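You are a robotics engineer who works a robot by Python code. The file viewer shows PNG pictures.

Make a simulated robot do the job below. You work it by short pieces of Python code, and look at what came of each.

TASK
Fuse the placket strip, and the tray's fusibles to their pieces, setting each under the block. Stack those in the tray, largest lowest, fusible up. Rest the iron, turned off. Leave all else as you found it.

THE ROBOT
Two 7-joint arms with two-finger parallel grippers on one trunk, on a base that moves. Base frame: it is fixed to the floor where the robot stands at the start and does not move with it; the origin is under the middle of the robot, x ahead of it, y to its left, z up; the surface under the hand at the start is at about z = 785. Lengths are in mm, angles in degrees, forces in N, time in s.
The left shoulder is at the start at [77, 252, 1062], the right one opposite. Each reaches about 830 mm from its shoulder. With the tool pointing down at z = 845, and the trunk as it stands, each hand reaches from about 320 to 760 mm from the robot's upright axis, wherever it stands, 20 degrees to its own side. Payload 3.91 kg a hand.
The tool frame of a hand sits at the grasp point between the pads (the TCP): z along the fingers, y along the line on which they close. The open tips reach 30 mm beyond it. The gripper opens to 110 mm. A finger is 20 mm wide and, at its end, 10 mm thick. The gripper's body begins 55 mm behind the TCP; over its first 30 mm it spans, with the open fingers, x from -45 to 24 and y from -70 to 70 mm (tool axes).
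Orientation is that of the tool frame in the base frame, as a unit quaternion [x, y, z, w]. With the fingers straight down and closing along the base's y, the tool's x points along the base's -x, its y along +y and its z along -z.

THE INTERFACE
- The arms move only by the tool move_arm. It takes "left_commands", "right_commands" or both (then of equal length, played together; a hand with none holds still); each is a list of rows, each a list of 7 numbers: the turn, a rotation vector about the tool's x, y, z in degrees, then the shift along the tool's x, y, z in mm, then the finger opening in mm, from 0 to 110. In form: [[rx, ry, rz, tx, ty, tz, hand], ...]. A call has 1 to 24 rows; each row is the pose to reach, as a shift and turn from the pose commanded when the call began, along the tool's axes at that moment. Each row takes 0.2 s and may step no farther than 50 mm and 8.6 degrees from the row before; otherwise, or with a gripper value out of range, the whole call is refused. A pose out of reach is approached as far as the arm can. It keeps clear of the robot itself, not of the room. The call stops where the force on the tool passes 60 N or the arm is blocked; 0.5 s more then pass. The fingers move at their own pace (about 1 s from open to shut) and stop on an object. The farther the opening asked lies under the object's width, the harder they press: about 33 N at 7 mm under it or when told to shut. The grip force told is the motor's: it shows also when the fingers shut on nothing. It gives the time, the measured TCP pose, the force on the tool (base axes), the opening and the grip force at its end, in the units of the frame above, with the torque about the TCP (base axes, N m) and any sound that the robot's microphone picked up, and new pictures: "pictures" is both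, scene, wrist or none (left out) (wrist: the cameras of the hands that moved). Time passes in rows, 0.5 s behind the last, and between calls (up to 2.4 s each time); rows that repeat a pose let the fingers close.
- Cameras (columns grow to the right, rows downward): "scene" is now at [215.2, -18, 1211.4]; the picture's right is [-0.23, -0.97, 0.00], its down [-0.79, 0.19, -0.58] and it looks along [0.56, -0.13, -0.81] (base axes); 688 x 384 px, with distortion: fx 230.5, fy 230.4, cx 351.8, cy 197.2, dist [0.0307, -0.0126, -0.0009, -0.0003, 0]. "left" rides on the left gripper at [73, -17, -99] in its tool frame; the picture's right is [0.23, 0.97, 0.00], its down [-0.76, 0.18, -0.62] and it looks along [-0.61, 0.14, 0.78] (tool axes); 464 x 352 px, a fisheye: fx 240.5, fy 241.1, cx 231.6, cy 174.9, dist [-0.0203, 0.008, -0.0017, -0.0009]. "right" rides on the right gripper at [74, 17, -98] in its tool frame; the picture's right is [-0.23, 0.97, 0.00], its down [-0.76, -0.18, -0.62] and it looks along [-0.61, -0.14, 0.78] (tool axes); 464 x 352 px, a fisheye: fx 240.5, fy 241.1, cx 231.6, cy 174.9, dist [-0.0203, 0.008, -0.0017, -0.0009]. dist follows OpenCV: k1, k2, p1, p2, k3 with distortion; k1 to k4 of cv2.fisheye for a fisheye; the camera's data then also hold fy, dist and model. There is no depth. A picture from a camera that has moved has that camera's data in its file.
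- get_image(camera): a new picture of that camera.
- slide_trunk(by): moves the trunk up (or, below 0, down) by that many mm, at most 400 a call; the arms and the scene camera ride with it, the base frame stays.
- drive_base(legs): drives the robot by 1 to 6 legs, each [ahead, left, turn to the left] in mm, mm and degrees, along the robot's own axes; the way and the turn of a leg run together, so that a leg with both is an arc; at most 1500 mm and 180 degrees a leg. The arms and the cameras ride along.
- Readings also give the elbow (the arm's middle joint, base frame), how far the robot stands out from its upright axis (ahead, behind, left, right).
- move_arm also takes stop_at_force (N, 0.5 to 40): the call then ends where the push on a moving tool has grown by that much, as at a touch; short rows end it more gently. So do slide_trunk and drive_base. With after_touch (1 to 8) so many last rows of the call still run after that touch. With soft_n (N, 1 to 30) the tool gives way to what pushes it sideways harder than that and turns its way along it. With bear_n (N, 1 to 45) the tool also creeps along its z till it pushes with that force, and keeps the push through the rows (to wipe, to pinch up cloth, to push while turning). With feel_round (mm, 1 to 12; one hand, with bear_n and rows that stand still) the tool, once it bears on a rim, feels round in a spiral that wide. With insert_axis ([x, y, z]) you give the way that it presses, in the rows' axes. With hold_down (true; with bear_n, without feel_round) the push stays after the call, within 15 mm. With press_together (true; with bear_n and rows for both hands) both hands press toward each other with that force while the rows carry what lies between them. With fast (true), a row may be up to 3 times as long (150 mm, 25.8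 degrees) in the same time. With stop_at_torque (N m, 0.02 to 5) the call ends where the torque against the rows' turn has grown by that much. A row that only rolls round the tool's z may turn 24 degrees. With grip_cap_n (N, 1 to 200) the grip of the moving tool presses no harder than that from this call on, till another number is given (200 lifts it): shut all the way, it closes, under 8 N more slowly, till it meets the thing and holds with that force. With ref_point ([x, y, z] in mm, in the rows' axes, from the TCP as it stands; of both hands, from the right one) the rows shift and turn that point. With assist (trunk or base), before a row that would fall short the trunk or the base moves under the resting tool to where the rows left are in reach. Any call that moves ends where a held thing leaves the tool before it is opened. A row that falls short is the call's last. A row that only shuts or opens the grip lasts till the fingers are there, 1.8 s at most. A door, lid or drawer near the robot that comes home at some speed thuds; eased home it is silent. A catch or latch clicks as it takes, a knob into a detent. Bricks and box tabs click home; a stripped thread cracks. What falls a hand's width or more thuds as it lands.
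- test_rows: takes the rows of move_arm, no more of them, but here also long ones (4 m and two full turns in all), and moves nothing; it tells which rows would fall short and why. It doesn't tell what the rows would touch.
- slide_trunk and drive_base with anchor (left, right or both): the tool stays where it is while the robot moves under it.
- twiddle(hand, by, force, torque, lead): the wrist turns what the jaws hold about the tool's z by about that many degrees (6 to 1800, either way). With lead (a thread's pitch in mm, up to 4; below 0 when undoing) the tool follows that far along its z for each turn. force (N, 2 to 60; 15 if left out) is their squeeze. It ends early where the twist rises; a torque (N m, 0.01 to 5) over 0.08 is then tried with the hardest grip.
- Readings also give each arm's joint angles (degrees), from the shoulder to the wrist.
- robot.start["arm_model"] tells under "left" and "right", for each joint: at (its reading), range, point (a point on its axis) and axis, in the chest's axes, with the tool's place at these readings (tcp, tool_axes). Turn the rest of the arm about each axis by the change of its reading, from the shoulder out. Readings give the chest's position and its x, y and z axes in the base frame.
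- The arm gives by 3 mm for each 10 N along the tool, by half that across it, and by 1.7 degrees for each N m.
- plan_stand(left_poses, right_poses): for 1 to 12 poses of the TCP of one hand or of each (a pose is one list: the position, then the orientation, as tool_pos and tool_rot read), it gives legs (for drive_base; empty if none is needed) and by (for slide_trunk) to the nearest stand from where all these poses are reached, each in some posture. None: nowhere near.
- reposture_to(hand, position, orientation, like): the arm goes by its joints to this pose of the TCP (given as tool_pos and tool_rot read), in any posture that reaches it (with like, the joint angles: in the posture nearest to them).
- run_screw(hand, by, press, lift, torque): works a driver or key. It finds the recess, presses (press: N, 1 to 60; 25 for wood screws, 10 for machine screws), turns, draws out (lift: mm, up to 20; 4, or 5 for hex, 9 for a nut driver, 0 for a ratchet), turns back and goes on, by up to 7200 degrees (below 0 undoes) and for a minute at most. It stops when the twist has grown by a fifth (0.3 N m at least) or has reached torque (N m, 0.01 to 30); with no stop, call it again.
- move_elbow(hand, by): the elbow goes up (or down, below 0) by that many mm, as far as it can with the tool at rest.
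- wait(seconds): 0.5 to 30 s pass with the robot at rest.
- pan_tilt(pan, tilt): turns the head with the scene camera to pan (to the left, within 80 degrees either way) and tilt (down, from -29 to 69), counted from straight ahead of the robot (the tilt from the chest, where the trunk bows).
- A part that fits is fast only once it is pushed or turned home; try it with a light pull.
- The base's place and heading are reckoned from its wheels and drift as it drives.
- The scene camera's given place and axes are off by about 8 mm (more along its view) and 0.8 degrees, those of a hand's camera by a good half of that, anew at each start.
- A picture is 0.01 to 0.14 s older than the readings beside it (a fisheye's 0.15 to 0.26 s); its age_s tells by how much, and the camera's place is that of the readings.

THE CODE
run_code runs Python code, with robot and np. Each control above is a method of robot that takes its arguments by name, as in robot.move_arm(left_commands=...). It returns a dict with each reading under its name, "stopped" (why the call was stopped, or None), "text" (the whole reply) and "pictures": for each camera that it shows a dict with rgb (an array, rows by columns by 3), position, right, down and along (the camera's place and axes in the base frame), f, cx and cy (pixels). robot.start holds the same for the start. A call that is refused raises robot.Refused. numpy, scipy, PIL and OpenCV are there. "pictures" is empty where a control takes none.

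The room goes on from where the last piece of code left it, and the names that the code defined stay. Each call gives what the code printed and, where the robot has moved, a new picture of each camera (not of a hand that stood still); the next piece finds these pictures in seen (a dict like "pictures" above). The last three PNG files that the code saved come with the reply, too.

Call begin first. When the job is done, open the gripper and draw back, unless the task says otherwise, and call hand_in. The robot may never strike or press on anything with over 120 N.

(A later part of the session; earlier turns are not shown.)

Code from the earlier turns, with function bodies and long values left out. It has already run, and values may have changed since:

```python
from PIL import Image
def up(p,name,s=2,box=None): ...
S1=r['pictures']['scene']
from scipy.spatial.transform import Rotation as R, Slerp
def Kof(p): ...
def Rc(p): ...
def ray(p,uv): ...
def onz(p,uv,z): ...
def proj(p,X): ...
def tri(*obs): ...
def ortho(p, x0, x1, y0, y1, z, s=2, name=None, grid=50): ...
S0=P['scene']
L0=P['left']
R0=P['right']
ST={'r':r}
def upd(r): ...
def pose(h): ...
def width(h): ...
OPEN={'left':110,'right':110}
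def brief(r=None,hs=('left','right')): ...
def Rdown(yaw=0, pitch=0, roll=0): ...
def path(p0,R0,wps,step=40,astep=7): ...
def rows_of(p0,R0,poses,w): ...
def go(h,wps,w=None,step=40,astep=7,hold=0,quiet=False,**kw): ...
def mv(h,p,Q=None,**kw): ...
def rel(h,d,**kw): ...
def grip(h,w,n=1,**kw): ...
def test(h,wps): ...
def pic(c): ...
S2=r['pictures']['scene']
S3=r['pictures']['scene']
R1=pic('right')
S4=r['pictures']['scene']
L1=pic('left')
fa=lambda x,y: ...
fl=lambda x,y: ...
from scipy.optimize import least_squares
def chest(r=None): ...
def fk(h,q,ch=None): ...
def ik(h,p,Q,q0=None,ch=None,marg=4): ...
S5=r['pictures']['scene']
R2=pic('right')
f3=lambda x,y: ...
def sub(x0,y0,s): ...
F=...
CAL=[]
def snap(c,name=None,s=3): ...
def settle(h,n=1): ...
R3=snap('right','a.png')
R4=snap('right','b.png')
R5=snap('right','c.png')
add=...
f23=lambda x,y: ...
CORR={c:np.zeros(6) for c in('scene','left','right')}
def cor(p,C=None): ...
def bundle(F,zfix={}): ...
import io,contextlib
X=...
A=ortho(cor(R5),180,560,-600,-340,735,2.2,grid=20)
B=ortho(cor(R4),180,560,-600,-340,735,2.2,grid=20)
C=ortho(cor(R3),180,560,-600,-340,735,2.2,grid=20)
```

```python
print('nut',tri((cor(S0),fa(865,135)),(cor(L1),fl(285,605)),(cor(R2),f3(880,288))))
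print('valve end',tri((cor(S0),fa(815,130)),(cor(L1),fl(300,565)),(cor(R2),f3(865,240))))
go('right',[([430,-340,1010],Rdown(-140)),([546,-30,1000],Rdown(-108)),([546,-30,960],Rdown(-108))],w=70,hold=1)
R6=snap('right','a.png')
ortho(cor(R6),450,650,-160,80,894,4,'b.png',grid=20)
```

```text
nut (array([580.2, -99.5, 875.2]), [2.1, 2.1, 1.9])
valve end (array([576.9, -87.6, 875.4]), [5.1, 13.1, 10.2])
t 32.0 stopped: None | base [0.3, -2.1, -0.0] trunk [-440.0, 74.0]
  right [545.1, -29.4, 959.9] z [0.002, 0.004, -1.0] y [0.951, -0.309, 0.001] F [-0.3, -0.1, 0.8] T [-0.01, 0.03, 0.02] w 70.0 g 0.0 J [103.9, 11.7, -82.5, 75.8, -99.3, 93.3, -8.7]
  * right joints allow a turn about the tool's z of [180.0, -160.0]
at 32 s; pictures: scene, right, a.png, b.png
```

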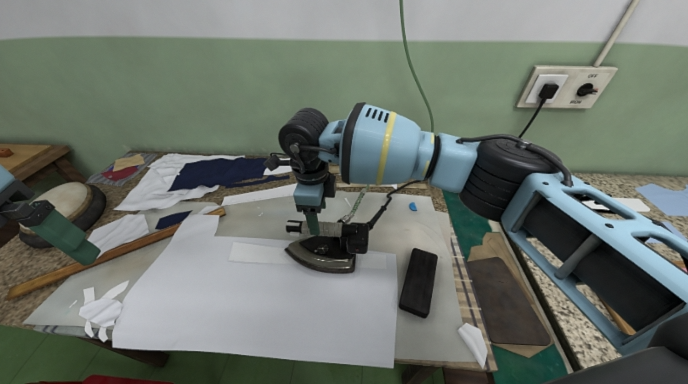

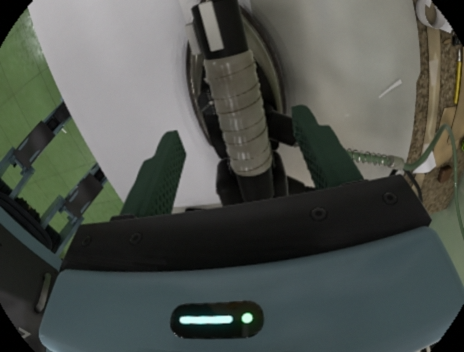

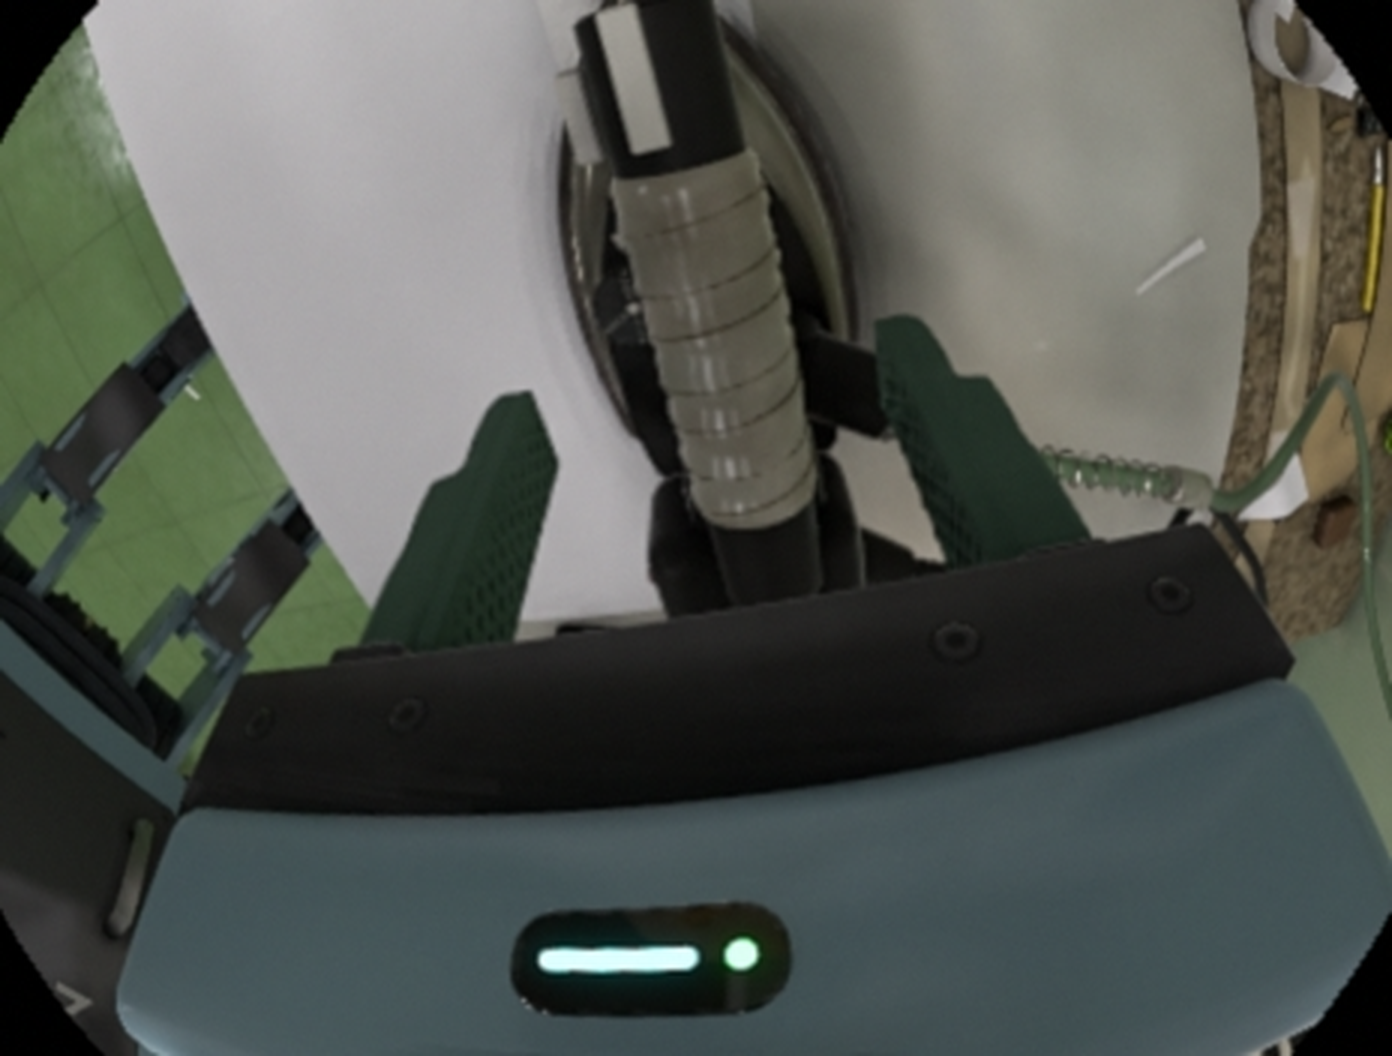

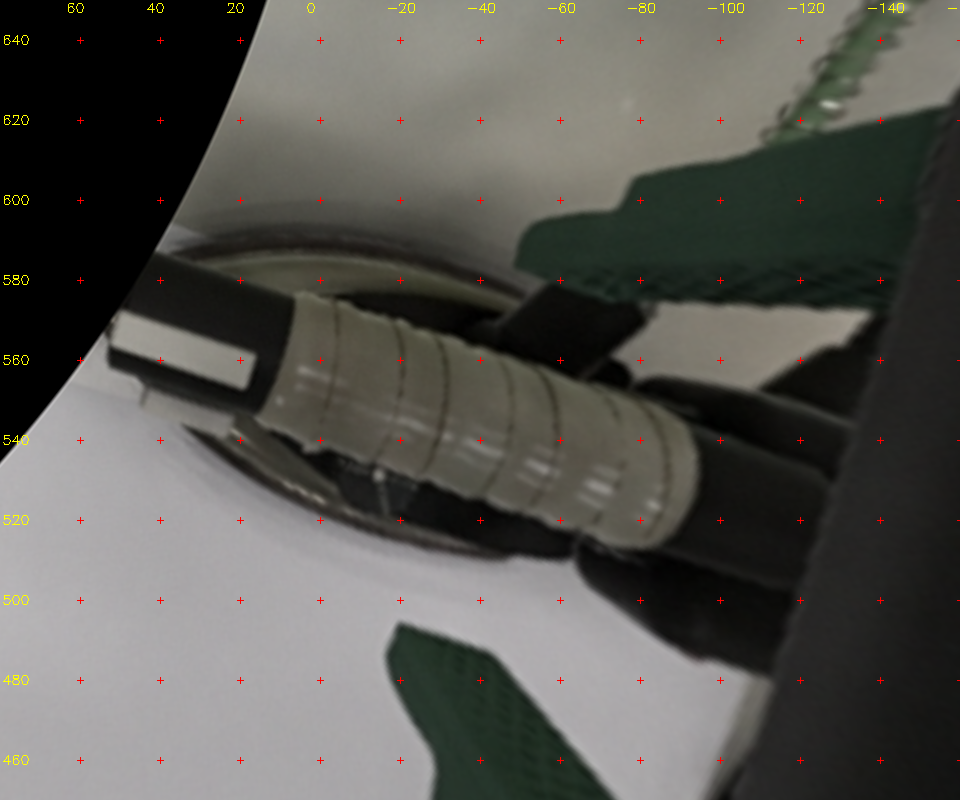

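```python
mv('right',[547,-34,935],Rdown(-108.5),w=56,quiet=True)
r=mv('right',[547,-34,897],Rdown(-108.5),stop_at_force=6)
if not r['stopped']:
    grip('right',0,2)
    G0=pose('right'); R7=snap('right')
    rel('right',[0,0,30],step=10,hold=3)
    R8=snap('right','a.png'); S6=snap('scene'); up(S6,'b.png',6,(220,160,420,300))
```

```text
t 34.7 stopped: None | base [0.3, -2.1, -0.0] trunk [-440.0, 74.0]
  right [549.3, -33.5, 898.3] z [0.001, 0.006, -1.0] y [0.948, -0.317, -0.001] F [0.1, 0.1, 0.6] T [0.01, 0.01, 0.01] w 56.1 g 0.0 J [99.0, 11.6, -85.3, 73.0, -102.9, 87.9, -10.5]
  * right joints allow a turn about the tool's z of [200.0, -160.0]
t 35.7 stopped: None | base [0.3, -2.1, -0.0] trunk [-440.0, 74.0]
  right [548.1, -35.0, 899.6] z [0.001, 0.006, -1.0] y [0.948, -0.317, -0.001] F [-1.5, 1.8, -0.7] T [0.03, 0.0, -0.04] w 31.5 g 33.5 J [98.9, 11.7, -85.3, 73.3, -102.9, 87.9, -10.3]
  * left_mean force [0.03, -0.38, -0.1]
  * right_mean force [-1.37, 0.58, 0.28]
  * right joints allow a turn about the tool's z of [200.0, -160.0]
t 37.7 stopped: None | base [0.3, -2.1, -0.0] trunk [-440.0, 74.0]
  right [549.8, -33.9, 928.5] z [-0.002, 0.003, -1.0] y [0.948, -0.317, -0.003] F [0.5, -0.7, -20.9] T [0.05, -0.04, 0.0] w 31.5 g 33.0 J [101.4, 12.1, -83.9, 74.8, -101.1, 90.7, -9.4]
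  * left_mean force [0.27, 0.03, 0.14]
  * right_mean force [-0.07, -0.29, -21.01]
  * right joints allow a turn about the tool's z of [190.0, -160.0]
at 38 s; pictures: scene, right, a.png, b.png
```

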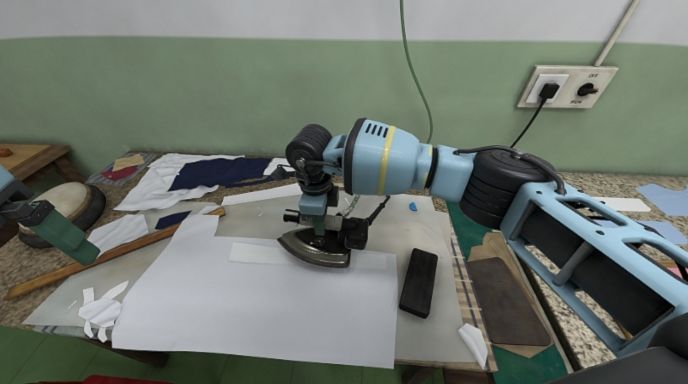

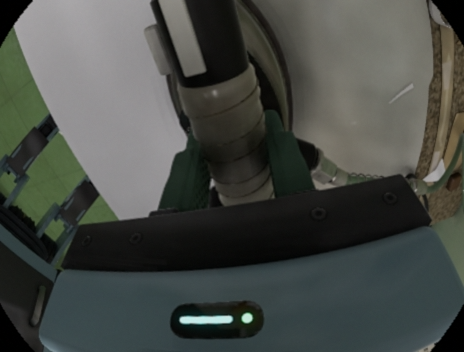

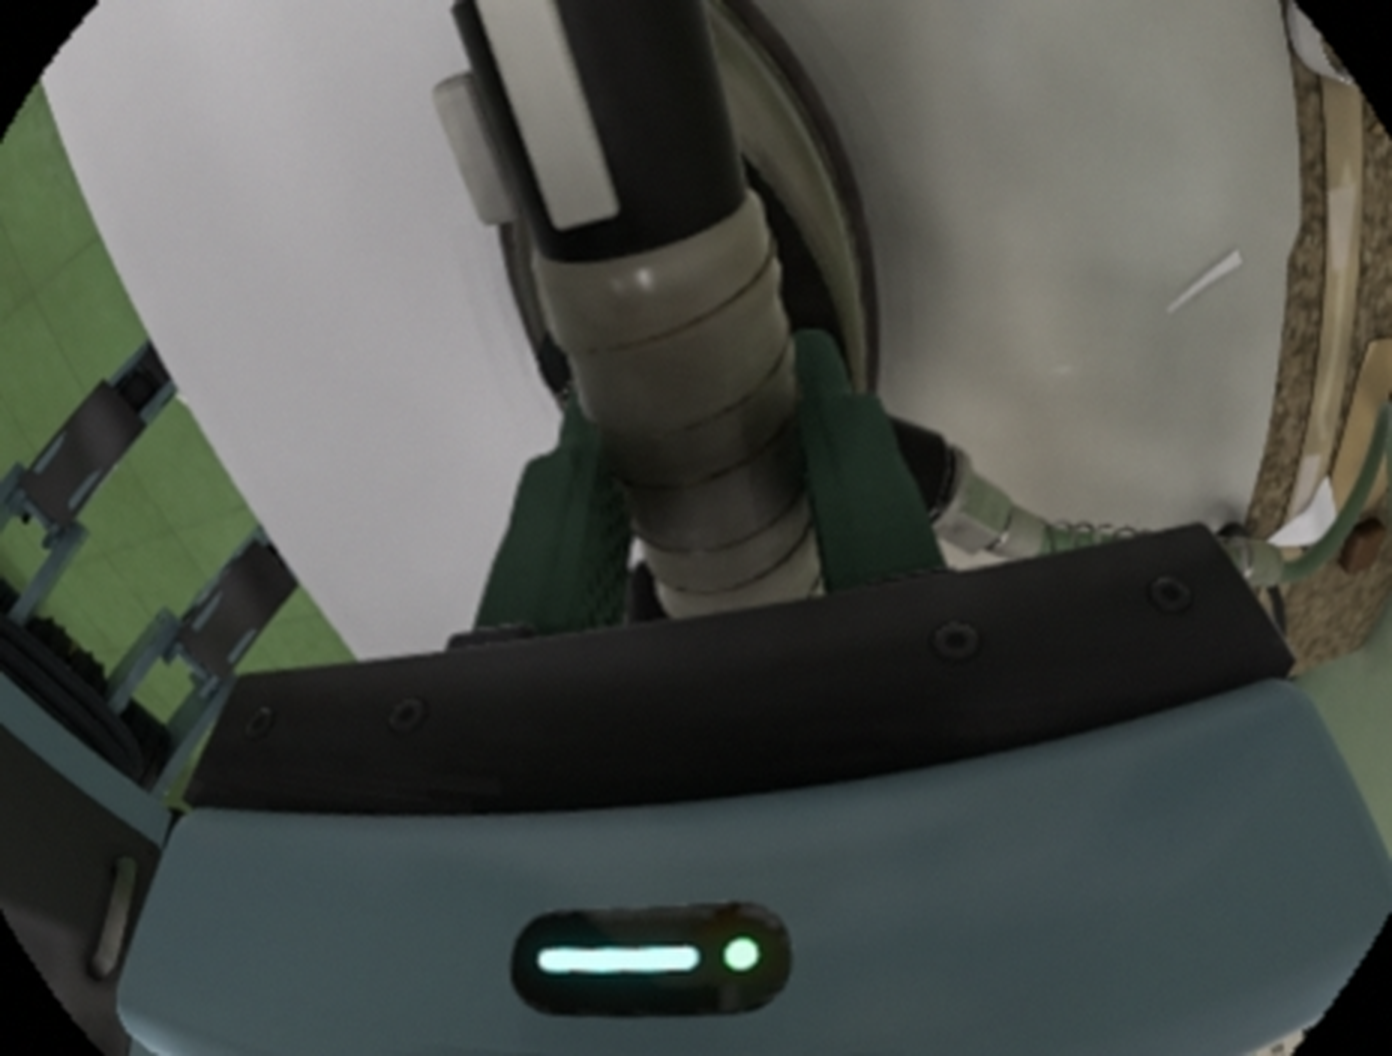

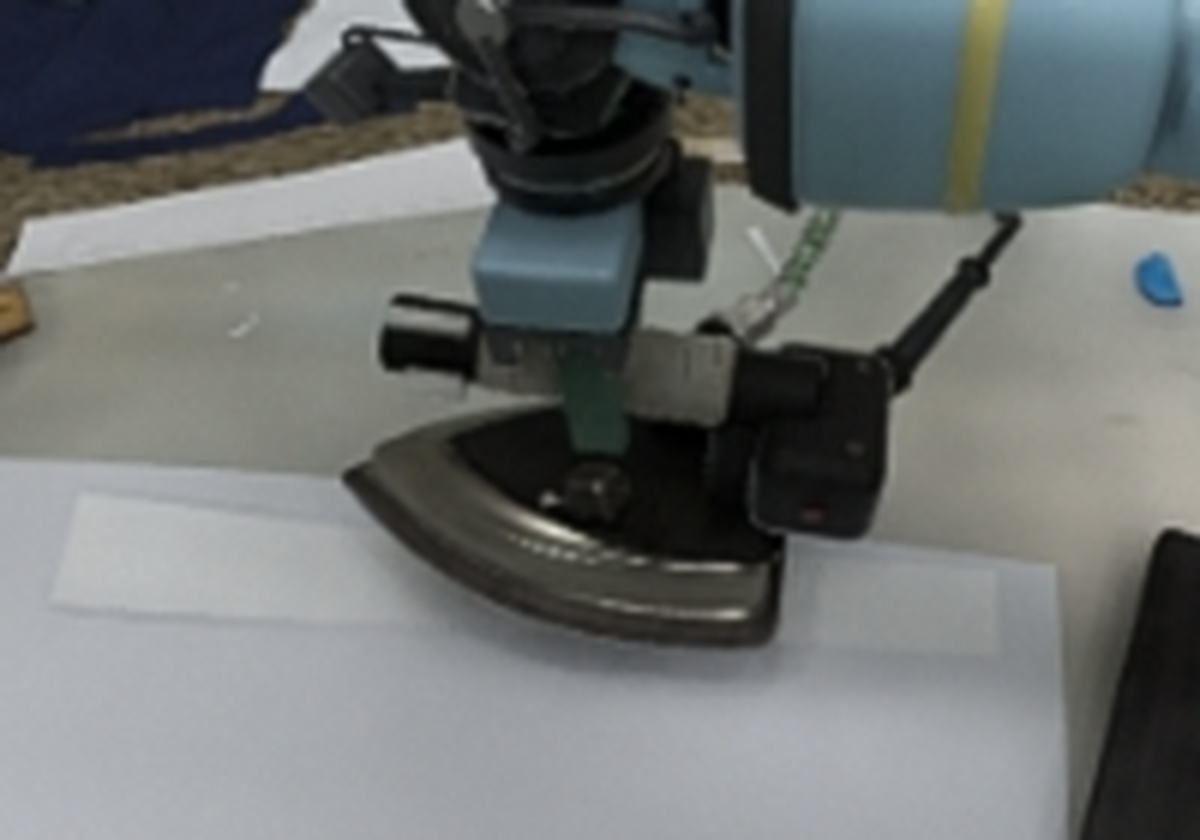

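```python
def onplane(p,uv,P0,n):
    d=ray(p,uv)[0]; o=p['position']; return o+d*((np.array(P0)-o)@n)/(d@n)
ax=np.array([np.cos(np.radians(71.5)),np.sin(np.radians(71.5)),0]); nn=np.array([ax[1],-ax[0],0])
g=sub(220,160,6); tp=pose('right')[0]
def rel_(X,tp): return np.array([(X-tp)@ax,(X-tp)@nn,X[2]-tp[2]])
for k,uv in (('tip',(343,478)),('lamp',(812,513)),('screw1',(855,447)),('screw2',(863,367)),('dial',(598,485))):
    r0=rel_(X[k],G0[0]); r1=rel_(onplane(cor(S6),g(*uv),tp+nn*r0[1],nn),tp)
    print(k,r0,r1)
print('valve',tri((cor(R2),f3(866,238)),(cor(R6),f3(888,360))))
for uv2,uv6 in (((797,207),(805,330)),((847,287),(885,437))): 
    v=tri((cor(R2),f3(*uv2)),(cor(R6),f3(*uv6))); print(v,rel_(v[0],G0[0]))
up(R7,'a.png',3)
```

```text
tip [ 114.6   -8.6 -103. ] [123.9  -8.6 -88.5]
lamp [-89.5 -43.2 -23.5] [-86.6 -43.2 -35.9]
screw1 [-101.5  -28.2    1.2] [-101.7  -28.2  -11.8]
screw2 [-101.4   14.3    0.3] [-102.2   14.3  -14.7]
dial [ -2.5 -30.4 -48.1] [  1.2 -30.4 -47. ]
valve (array([584.8, -89.6, 843. ]), [2.4, 2.4])
(array([563.9, -62.7, 849.4]), [1.7, 1.7]) [-21.2  23.7 -50.2]
(array([570.1, -96. , 873.5]), [0.7, 0.7]) [-50.9  40.3 -26.1]
at 38 s; pictures: a.png
```

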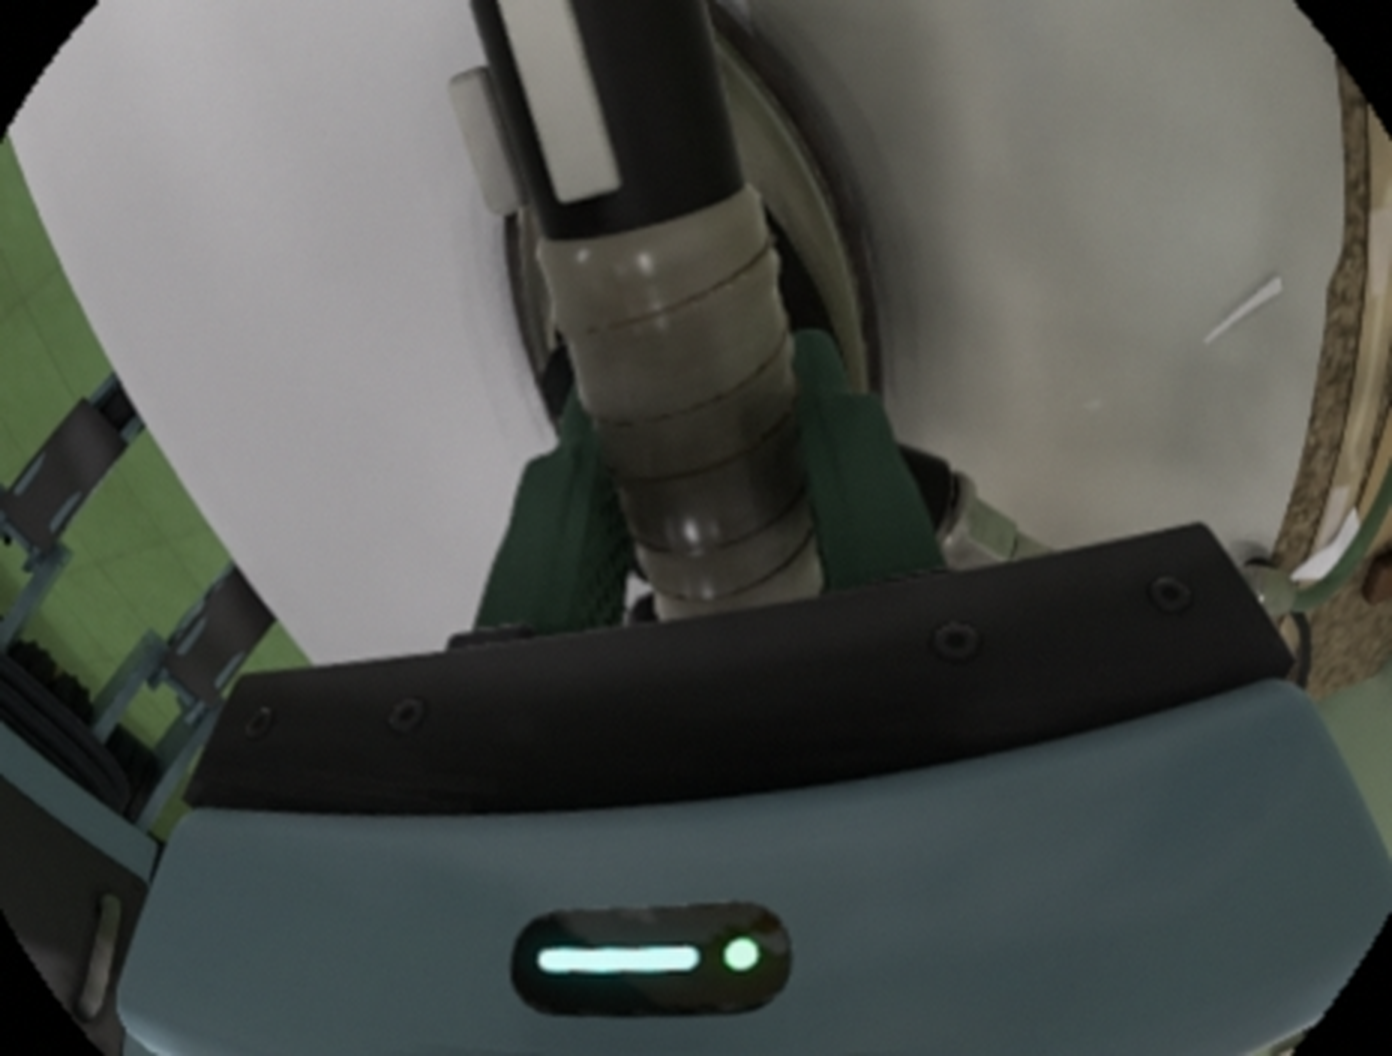

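```python
for uv in ((64,196),(96,352)): print(rel_(onz(cor(R5),f3(*uv),792),G0[0]))
for uv in ((1355,345),(1377,210)): print(rel_(onz(cor(R4),f3(*uv),792),G0[0]))
go('right',[([545,-45,985],Rdown(-108.5)),([440,-280,985],Rdown(-150)),([331,-457,960],Rdown(-191))],step=25,astep=4.5,hold=2)
r=upd(robot.pan_tilt(pan=-35,tilt=42)); S7=snap('scene','a.png',2.3); R9=snap('right','b.png')
```

```text
[ -84.1   40.3 -107.6]
[ -81.4  -54.8 -107.6]
[ -73.7   37.9 -107.6]
[ -81.4  -54.8 -107.6]
t 44.1 stopped: None | base [0.3, -2.1, -0.0] trunk [-440.0, 74.0]
  right [330.4, -458.1, 960.0] z [-0.006, -0.001, -1.0] y [-0.191, -0.982, 0.003] F [2.1, 0.7, -20.4] T [0.07, -0.16, 0.3] w 31.4 g 33.3 J [89.7, 95.7, -75.1, 125.8, -92.6, 83.1, 41.6]
  * left_mean force [-0.51, 0.02, -0.05]
  * right_mean force [1.63, 0.66, -21.15]
  * right joints allow a turn about the tool's z of [130.0, -210.0]
at 45 s; pictures: scene, right, a.png, b.png
```

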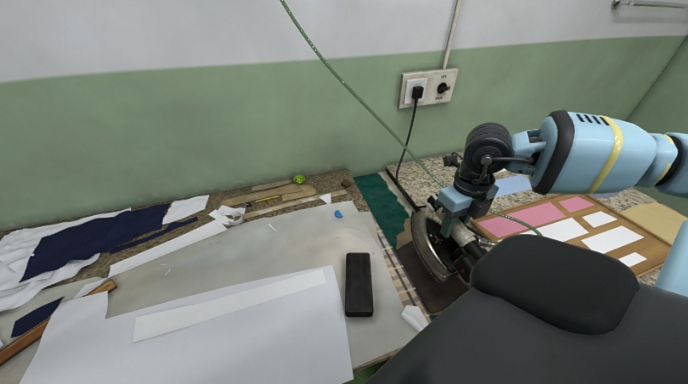

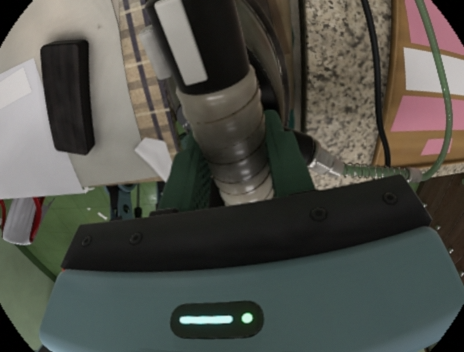

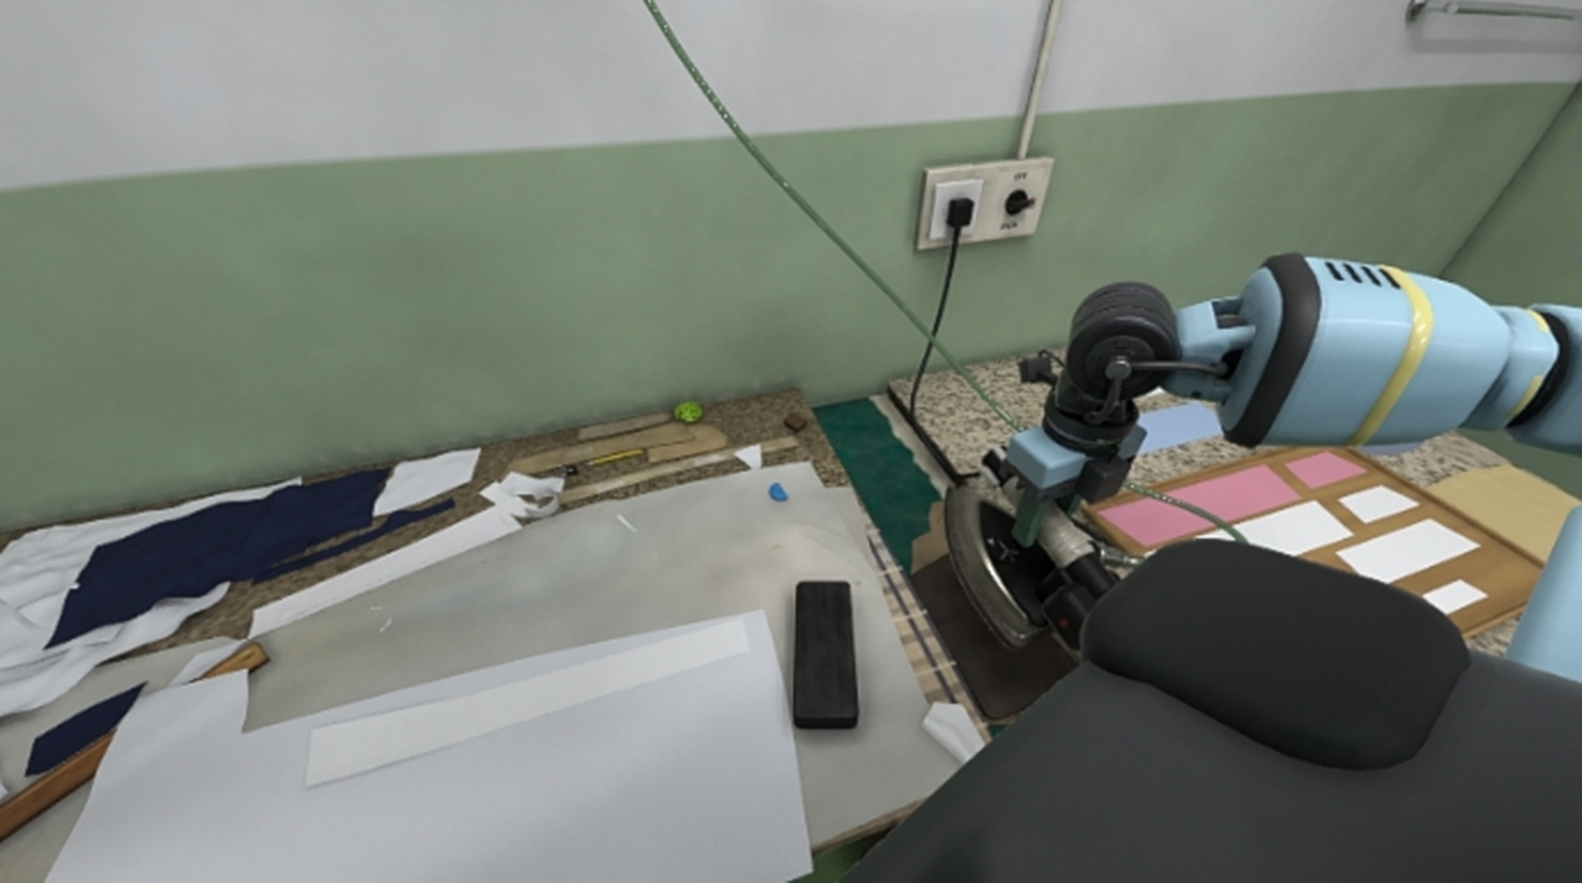

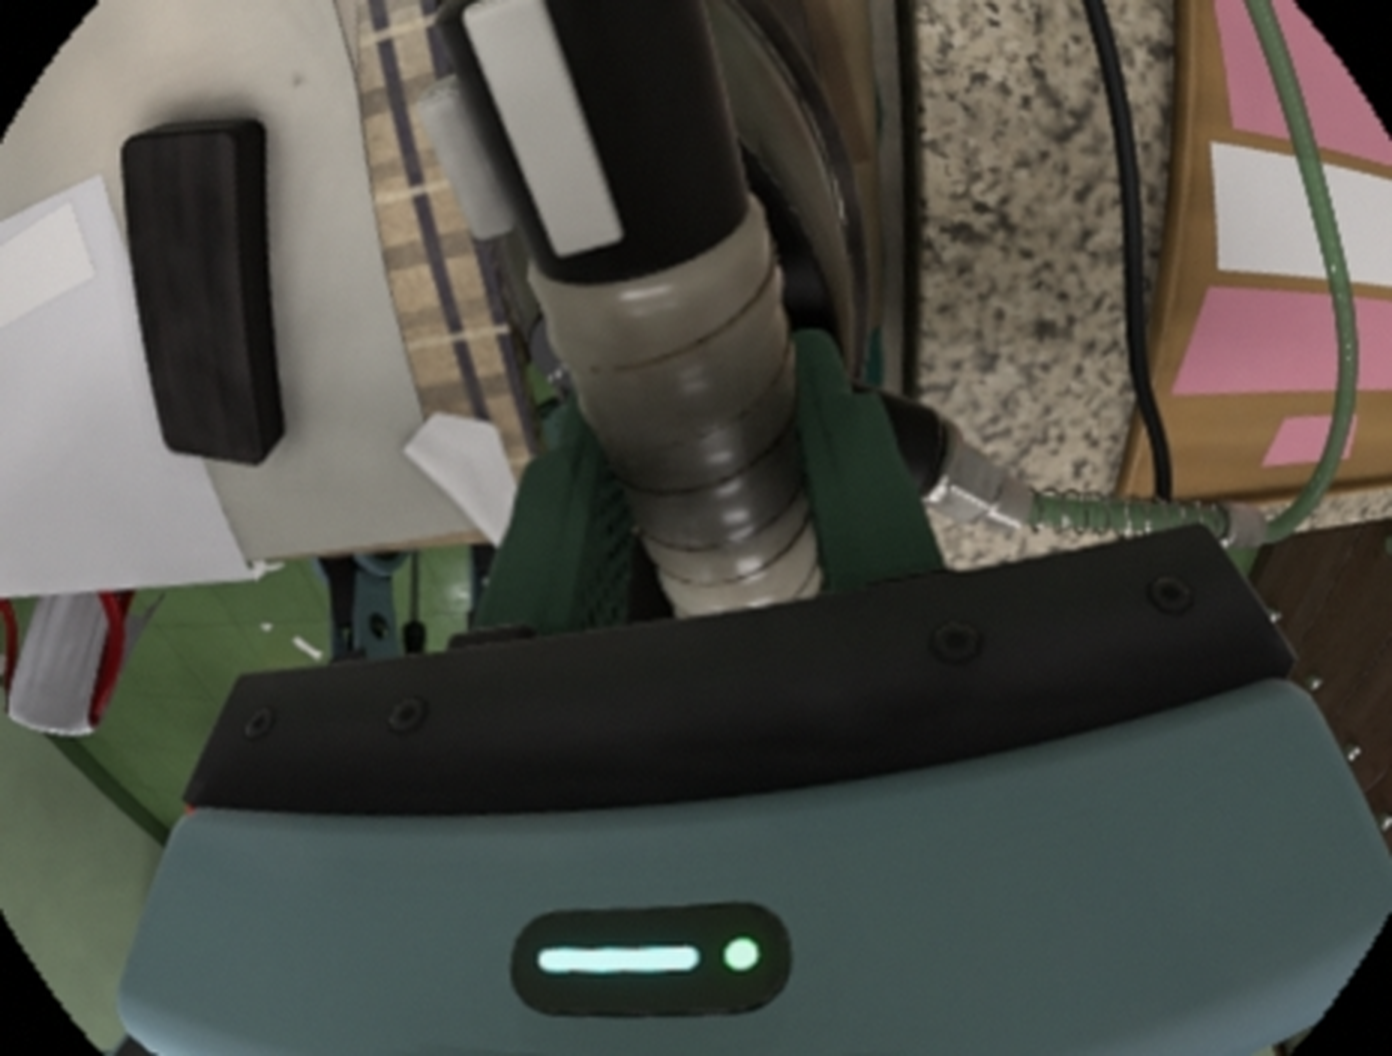

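```python
mv('right',[333,-450,900],Rdown(-192),step=12,hold=2)
S8=snap('scene'); up(S8,'a.png',5,(360,140,620,340)); R10=snap('right','b.png')
```

```text
t 47.1 stopped: None | base [0.3, -2.1, -0.0] trunk [-440.0, 74.0]
  right [332.8, -449.7, 898.4] z [-0.0, -0.002, -1.0] y [-0.207, -0.978, 0.002] F [1.4, -0.5, -21.5] T [-0.01, -0.05, 0.18] w 31.4 g 33.3 J [83.5, 92.0, -79.7, 124.0, -99.8, 74.4, 45.3]
  * left_mean force [0.37, -0.09, -0.06]
  * right_mean force [0.87, 0.83, -21.75]
  * right joints allow a turn about the tool's z of [120.0, -210.0]
at 47 s; pictures: scene, right, a.png, b.png
```

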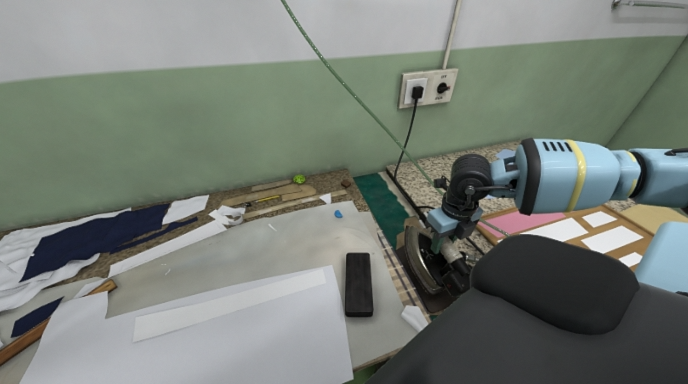

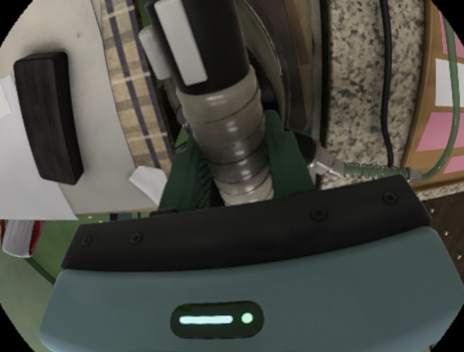

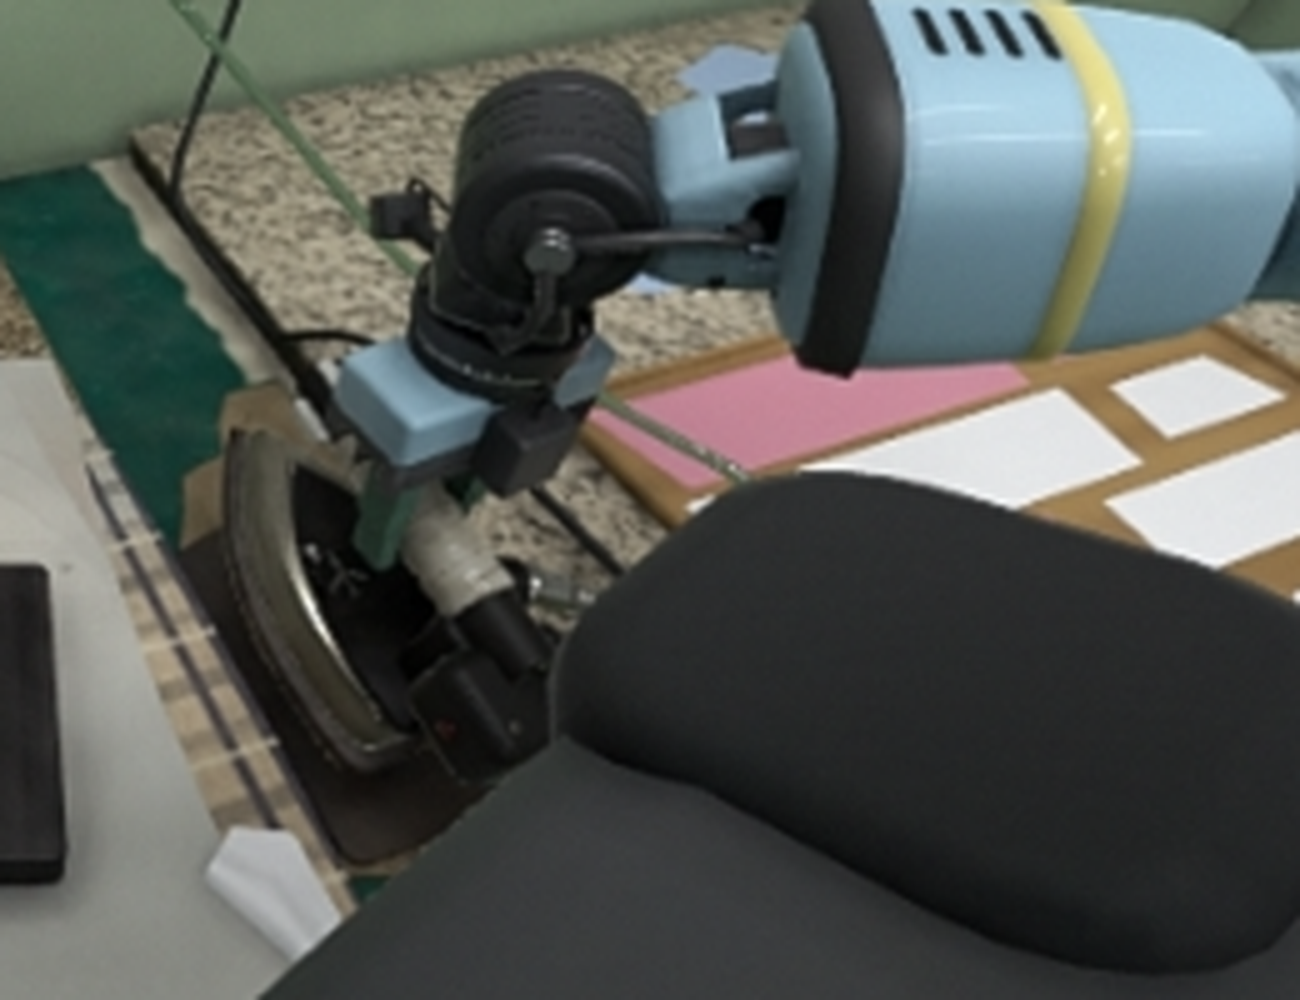

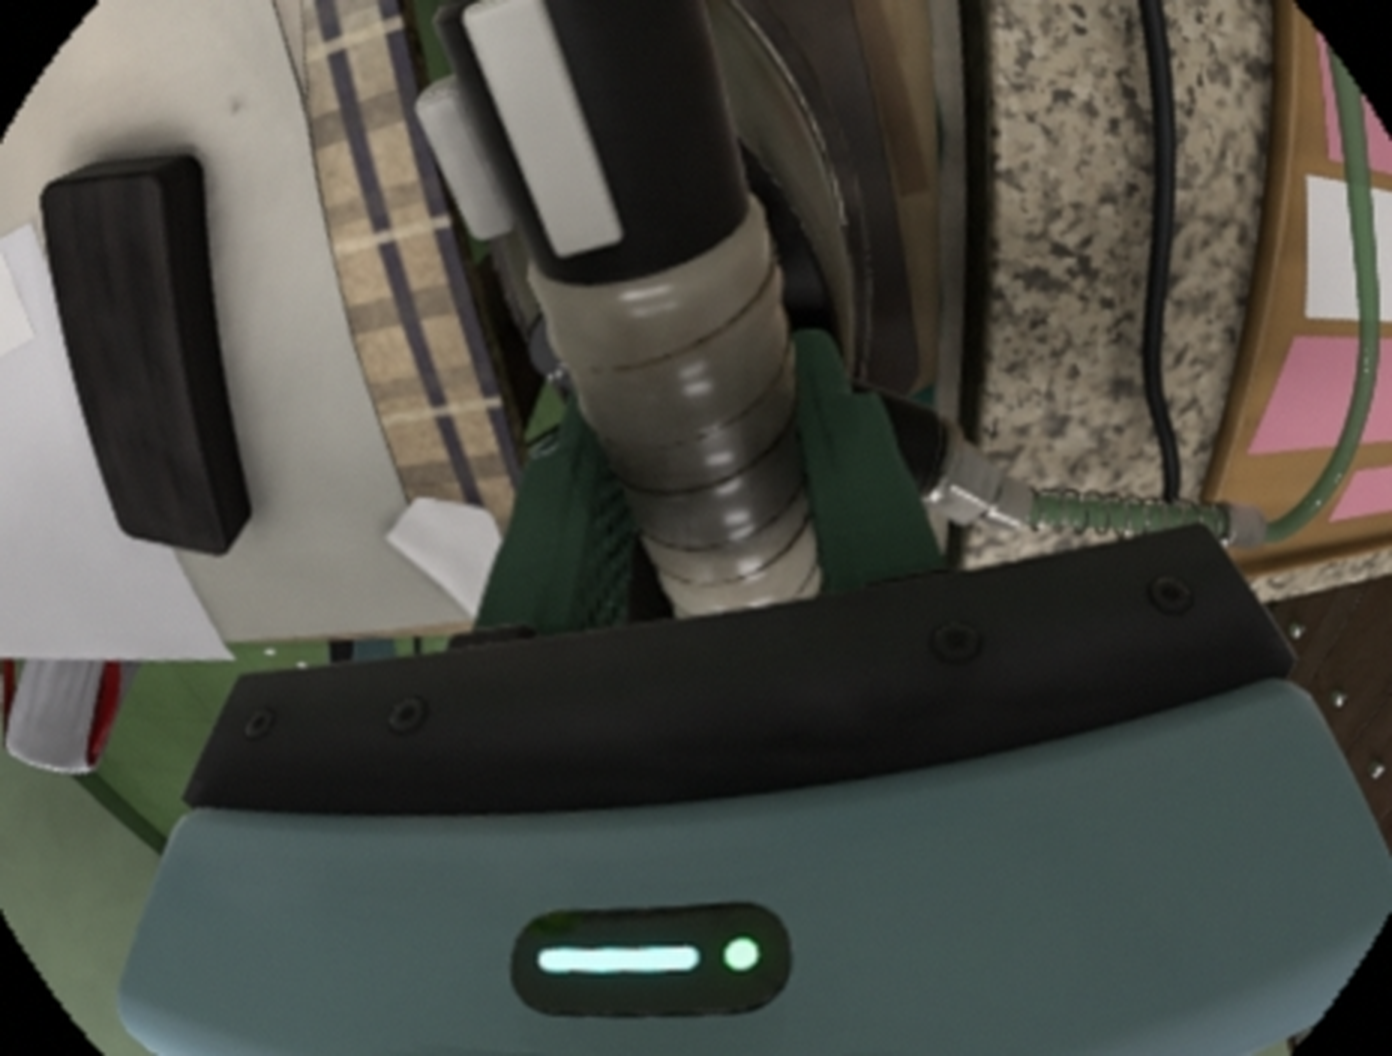

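```python
mv('right',[308,-460,885],Rdown(-191.5),step=12,hold=1,quiet=True)
r=mv('right',[308,-460,850],Rdown(-191.5),stop_at_force=3)
snap('right','b.png')
```

```text
t 50.0 stopped: stopped in row 1 (right hand): the force on the tool changed by as much as was asked; the commanded pose now lies on the row's line, as far along as the tool got | base [0.3, -2.1, -0.0] trunk [-437.0, 77.0]
  right [307.2, -459.0, 867.9] z [-0.0, -0.004, -1.0] y [-0.195, -0.981, 0.004] F [2.2, 0.1, -20.3] T [-0.12, -0.09, 0.34] w 31.4 g 33.3 J [82.4, 95.1, -85.2, 125.3, -103.3, 68.2, 44.2]
  * right joints allow a turn about the tool's z of [120.0, -210.0]
  * stopped in row 1 (right hand) the force on the tool changed by as much as was asked; the commanded pose now lies on the row's line, as far along as the tool got
at 50 s; pictures: scene, right, b.png
```

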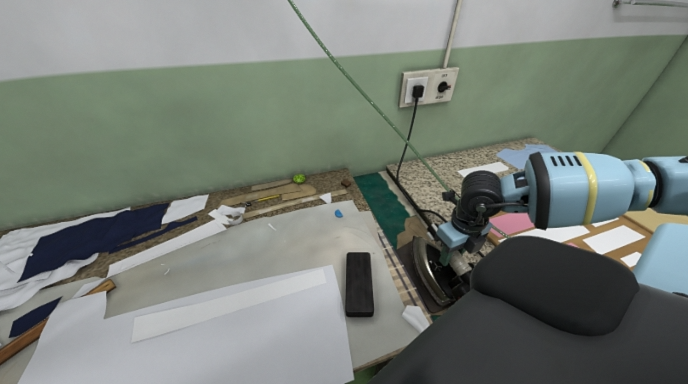

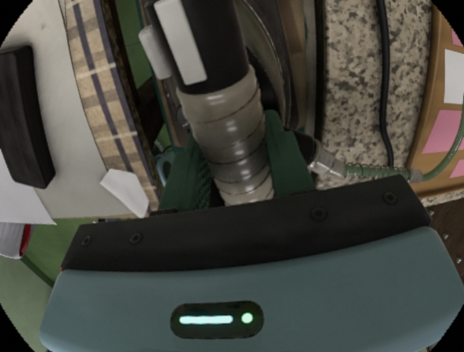

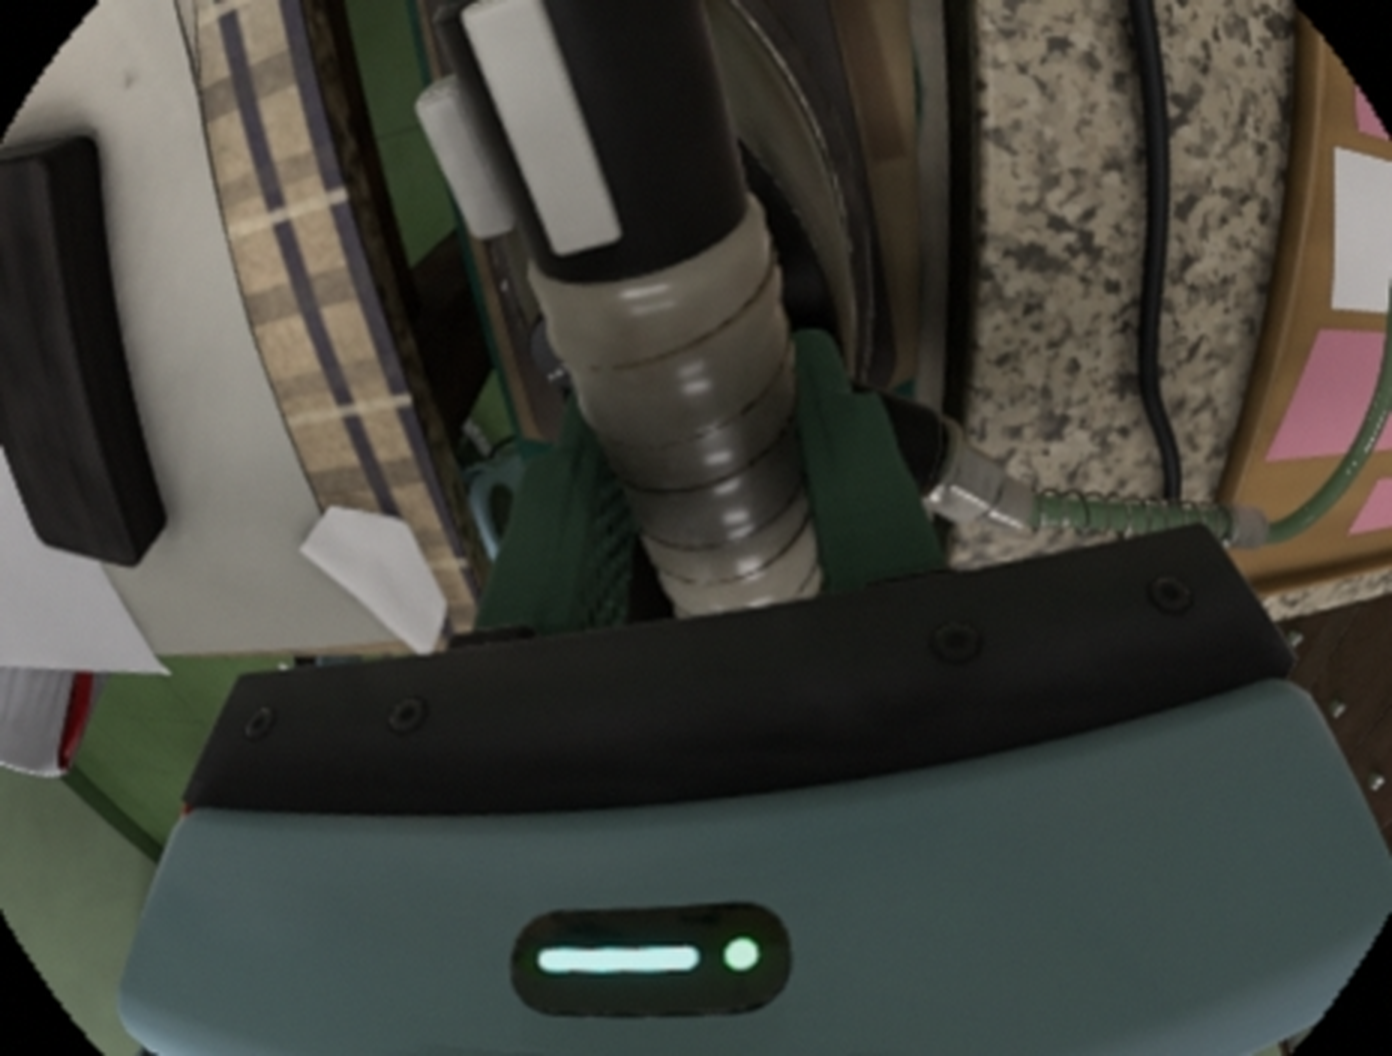

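```python
r=mv('right',[325,-463,853],Rdown(-191.5),stop_at_force=18)
if not r['stopped']:
    r=mv('right',[330,-464,840],Rdown(-191.5),stop_at_force=max(2,-r['right_wrist_force'][2]))
snap('right','b.png')
```

```text
t 51.4 stopped: None | base [0.3, -2.1, -0.0] trunk [-437.0, 77.0]
  right [327.7, -463.4, 855.2] z [-0.004, -0.004, -1.0] y [-0.205, -0.979, 0.004] F [4.6, -1.0, -8.8] T [-0.15, 0.27, 0.34] w 31.5 g 33.0 J [81.9, 91.4, -84.9, 120.5, -102.9, 68.1, 43.6]
  * right joints allow a turn about the tool's z of [120.0, -210.0]
t 52.5 stopped: stopped in row 1 (right hand): the force on the tool changed by as much as was asked; the commanded pose now lies on the row's line, as far along as the tool got | base [0.2, -2.1, -0.0] trunk [-437.0, 77.0]
  right [331.1, -463.8, 855.1] z [0.008, 0.001, -1.0] y [-0.207, -0.978, -0.003] F [1.3, 0.0, -17.4] T [0.12, -0.17, 0.21] w 31.4 g 32.8 J [81.4, 91.2, -84.6, 120.1, -103.2, 67.2, 43.6]
  * right joints allow a turn about the tool's z of [120.0, -210.0]
  * stopped in row 1 (right hand) the force on the tool changed by as much as was asked; the commanded pose now lies on the row's line, as far along as the tool got
at 52 s; pictures: scene, right, b.png
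```

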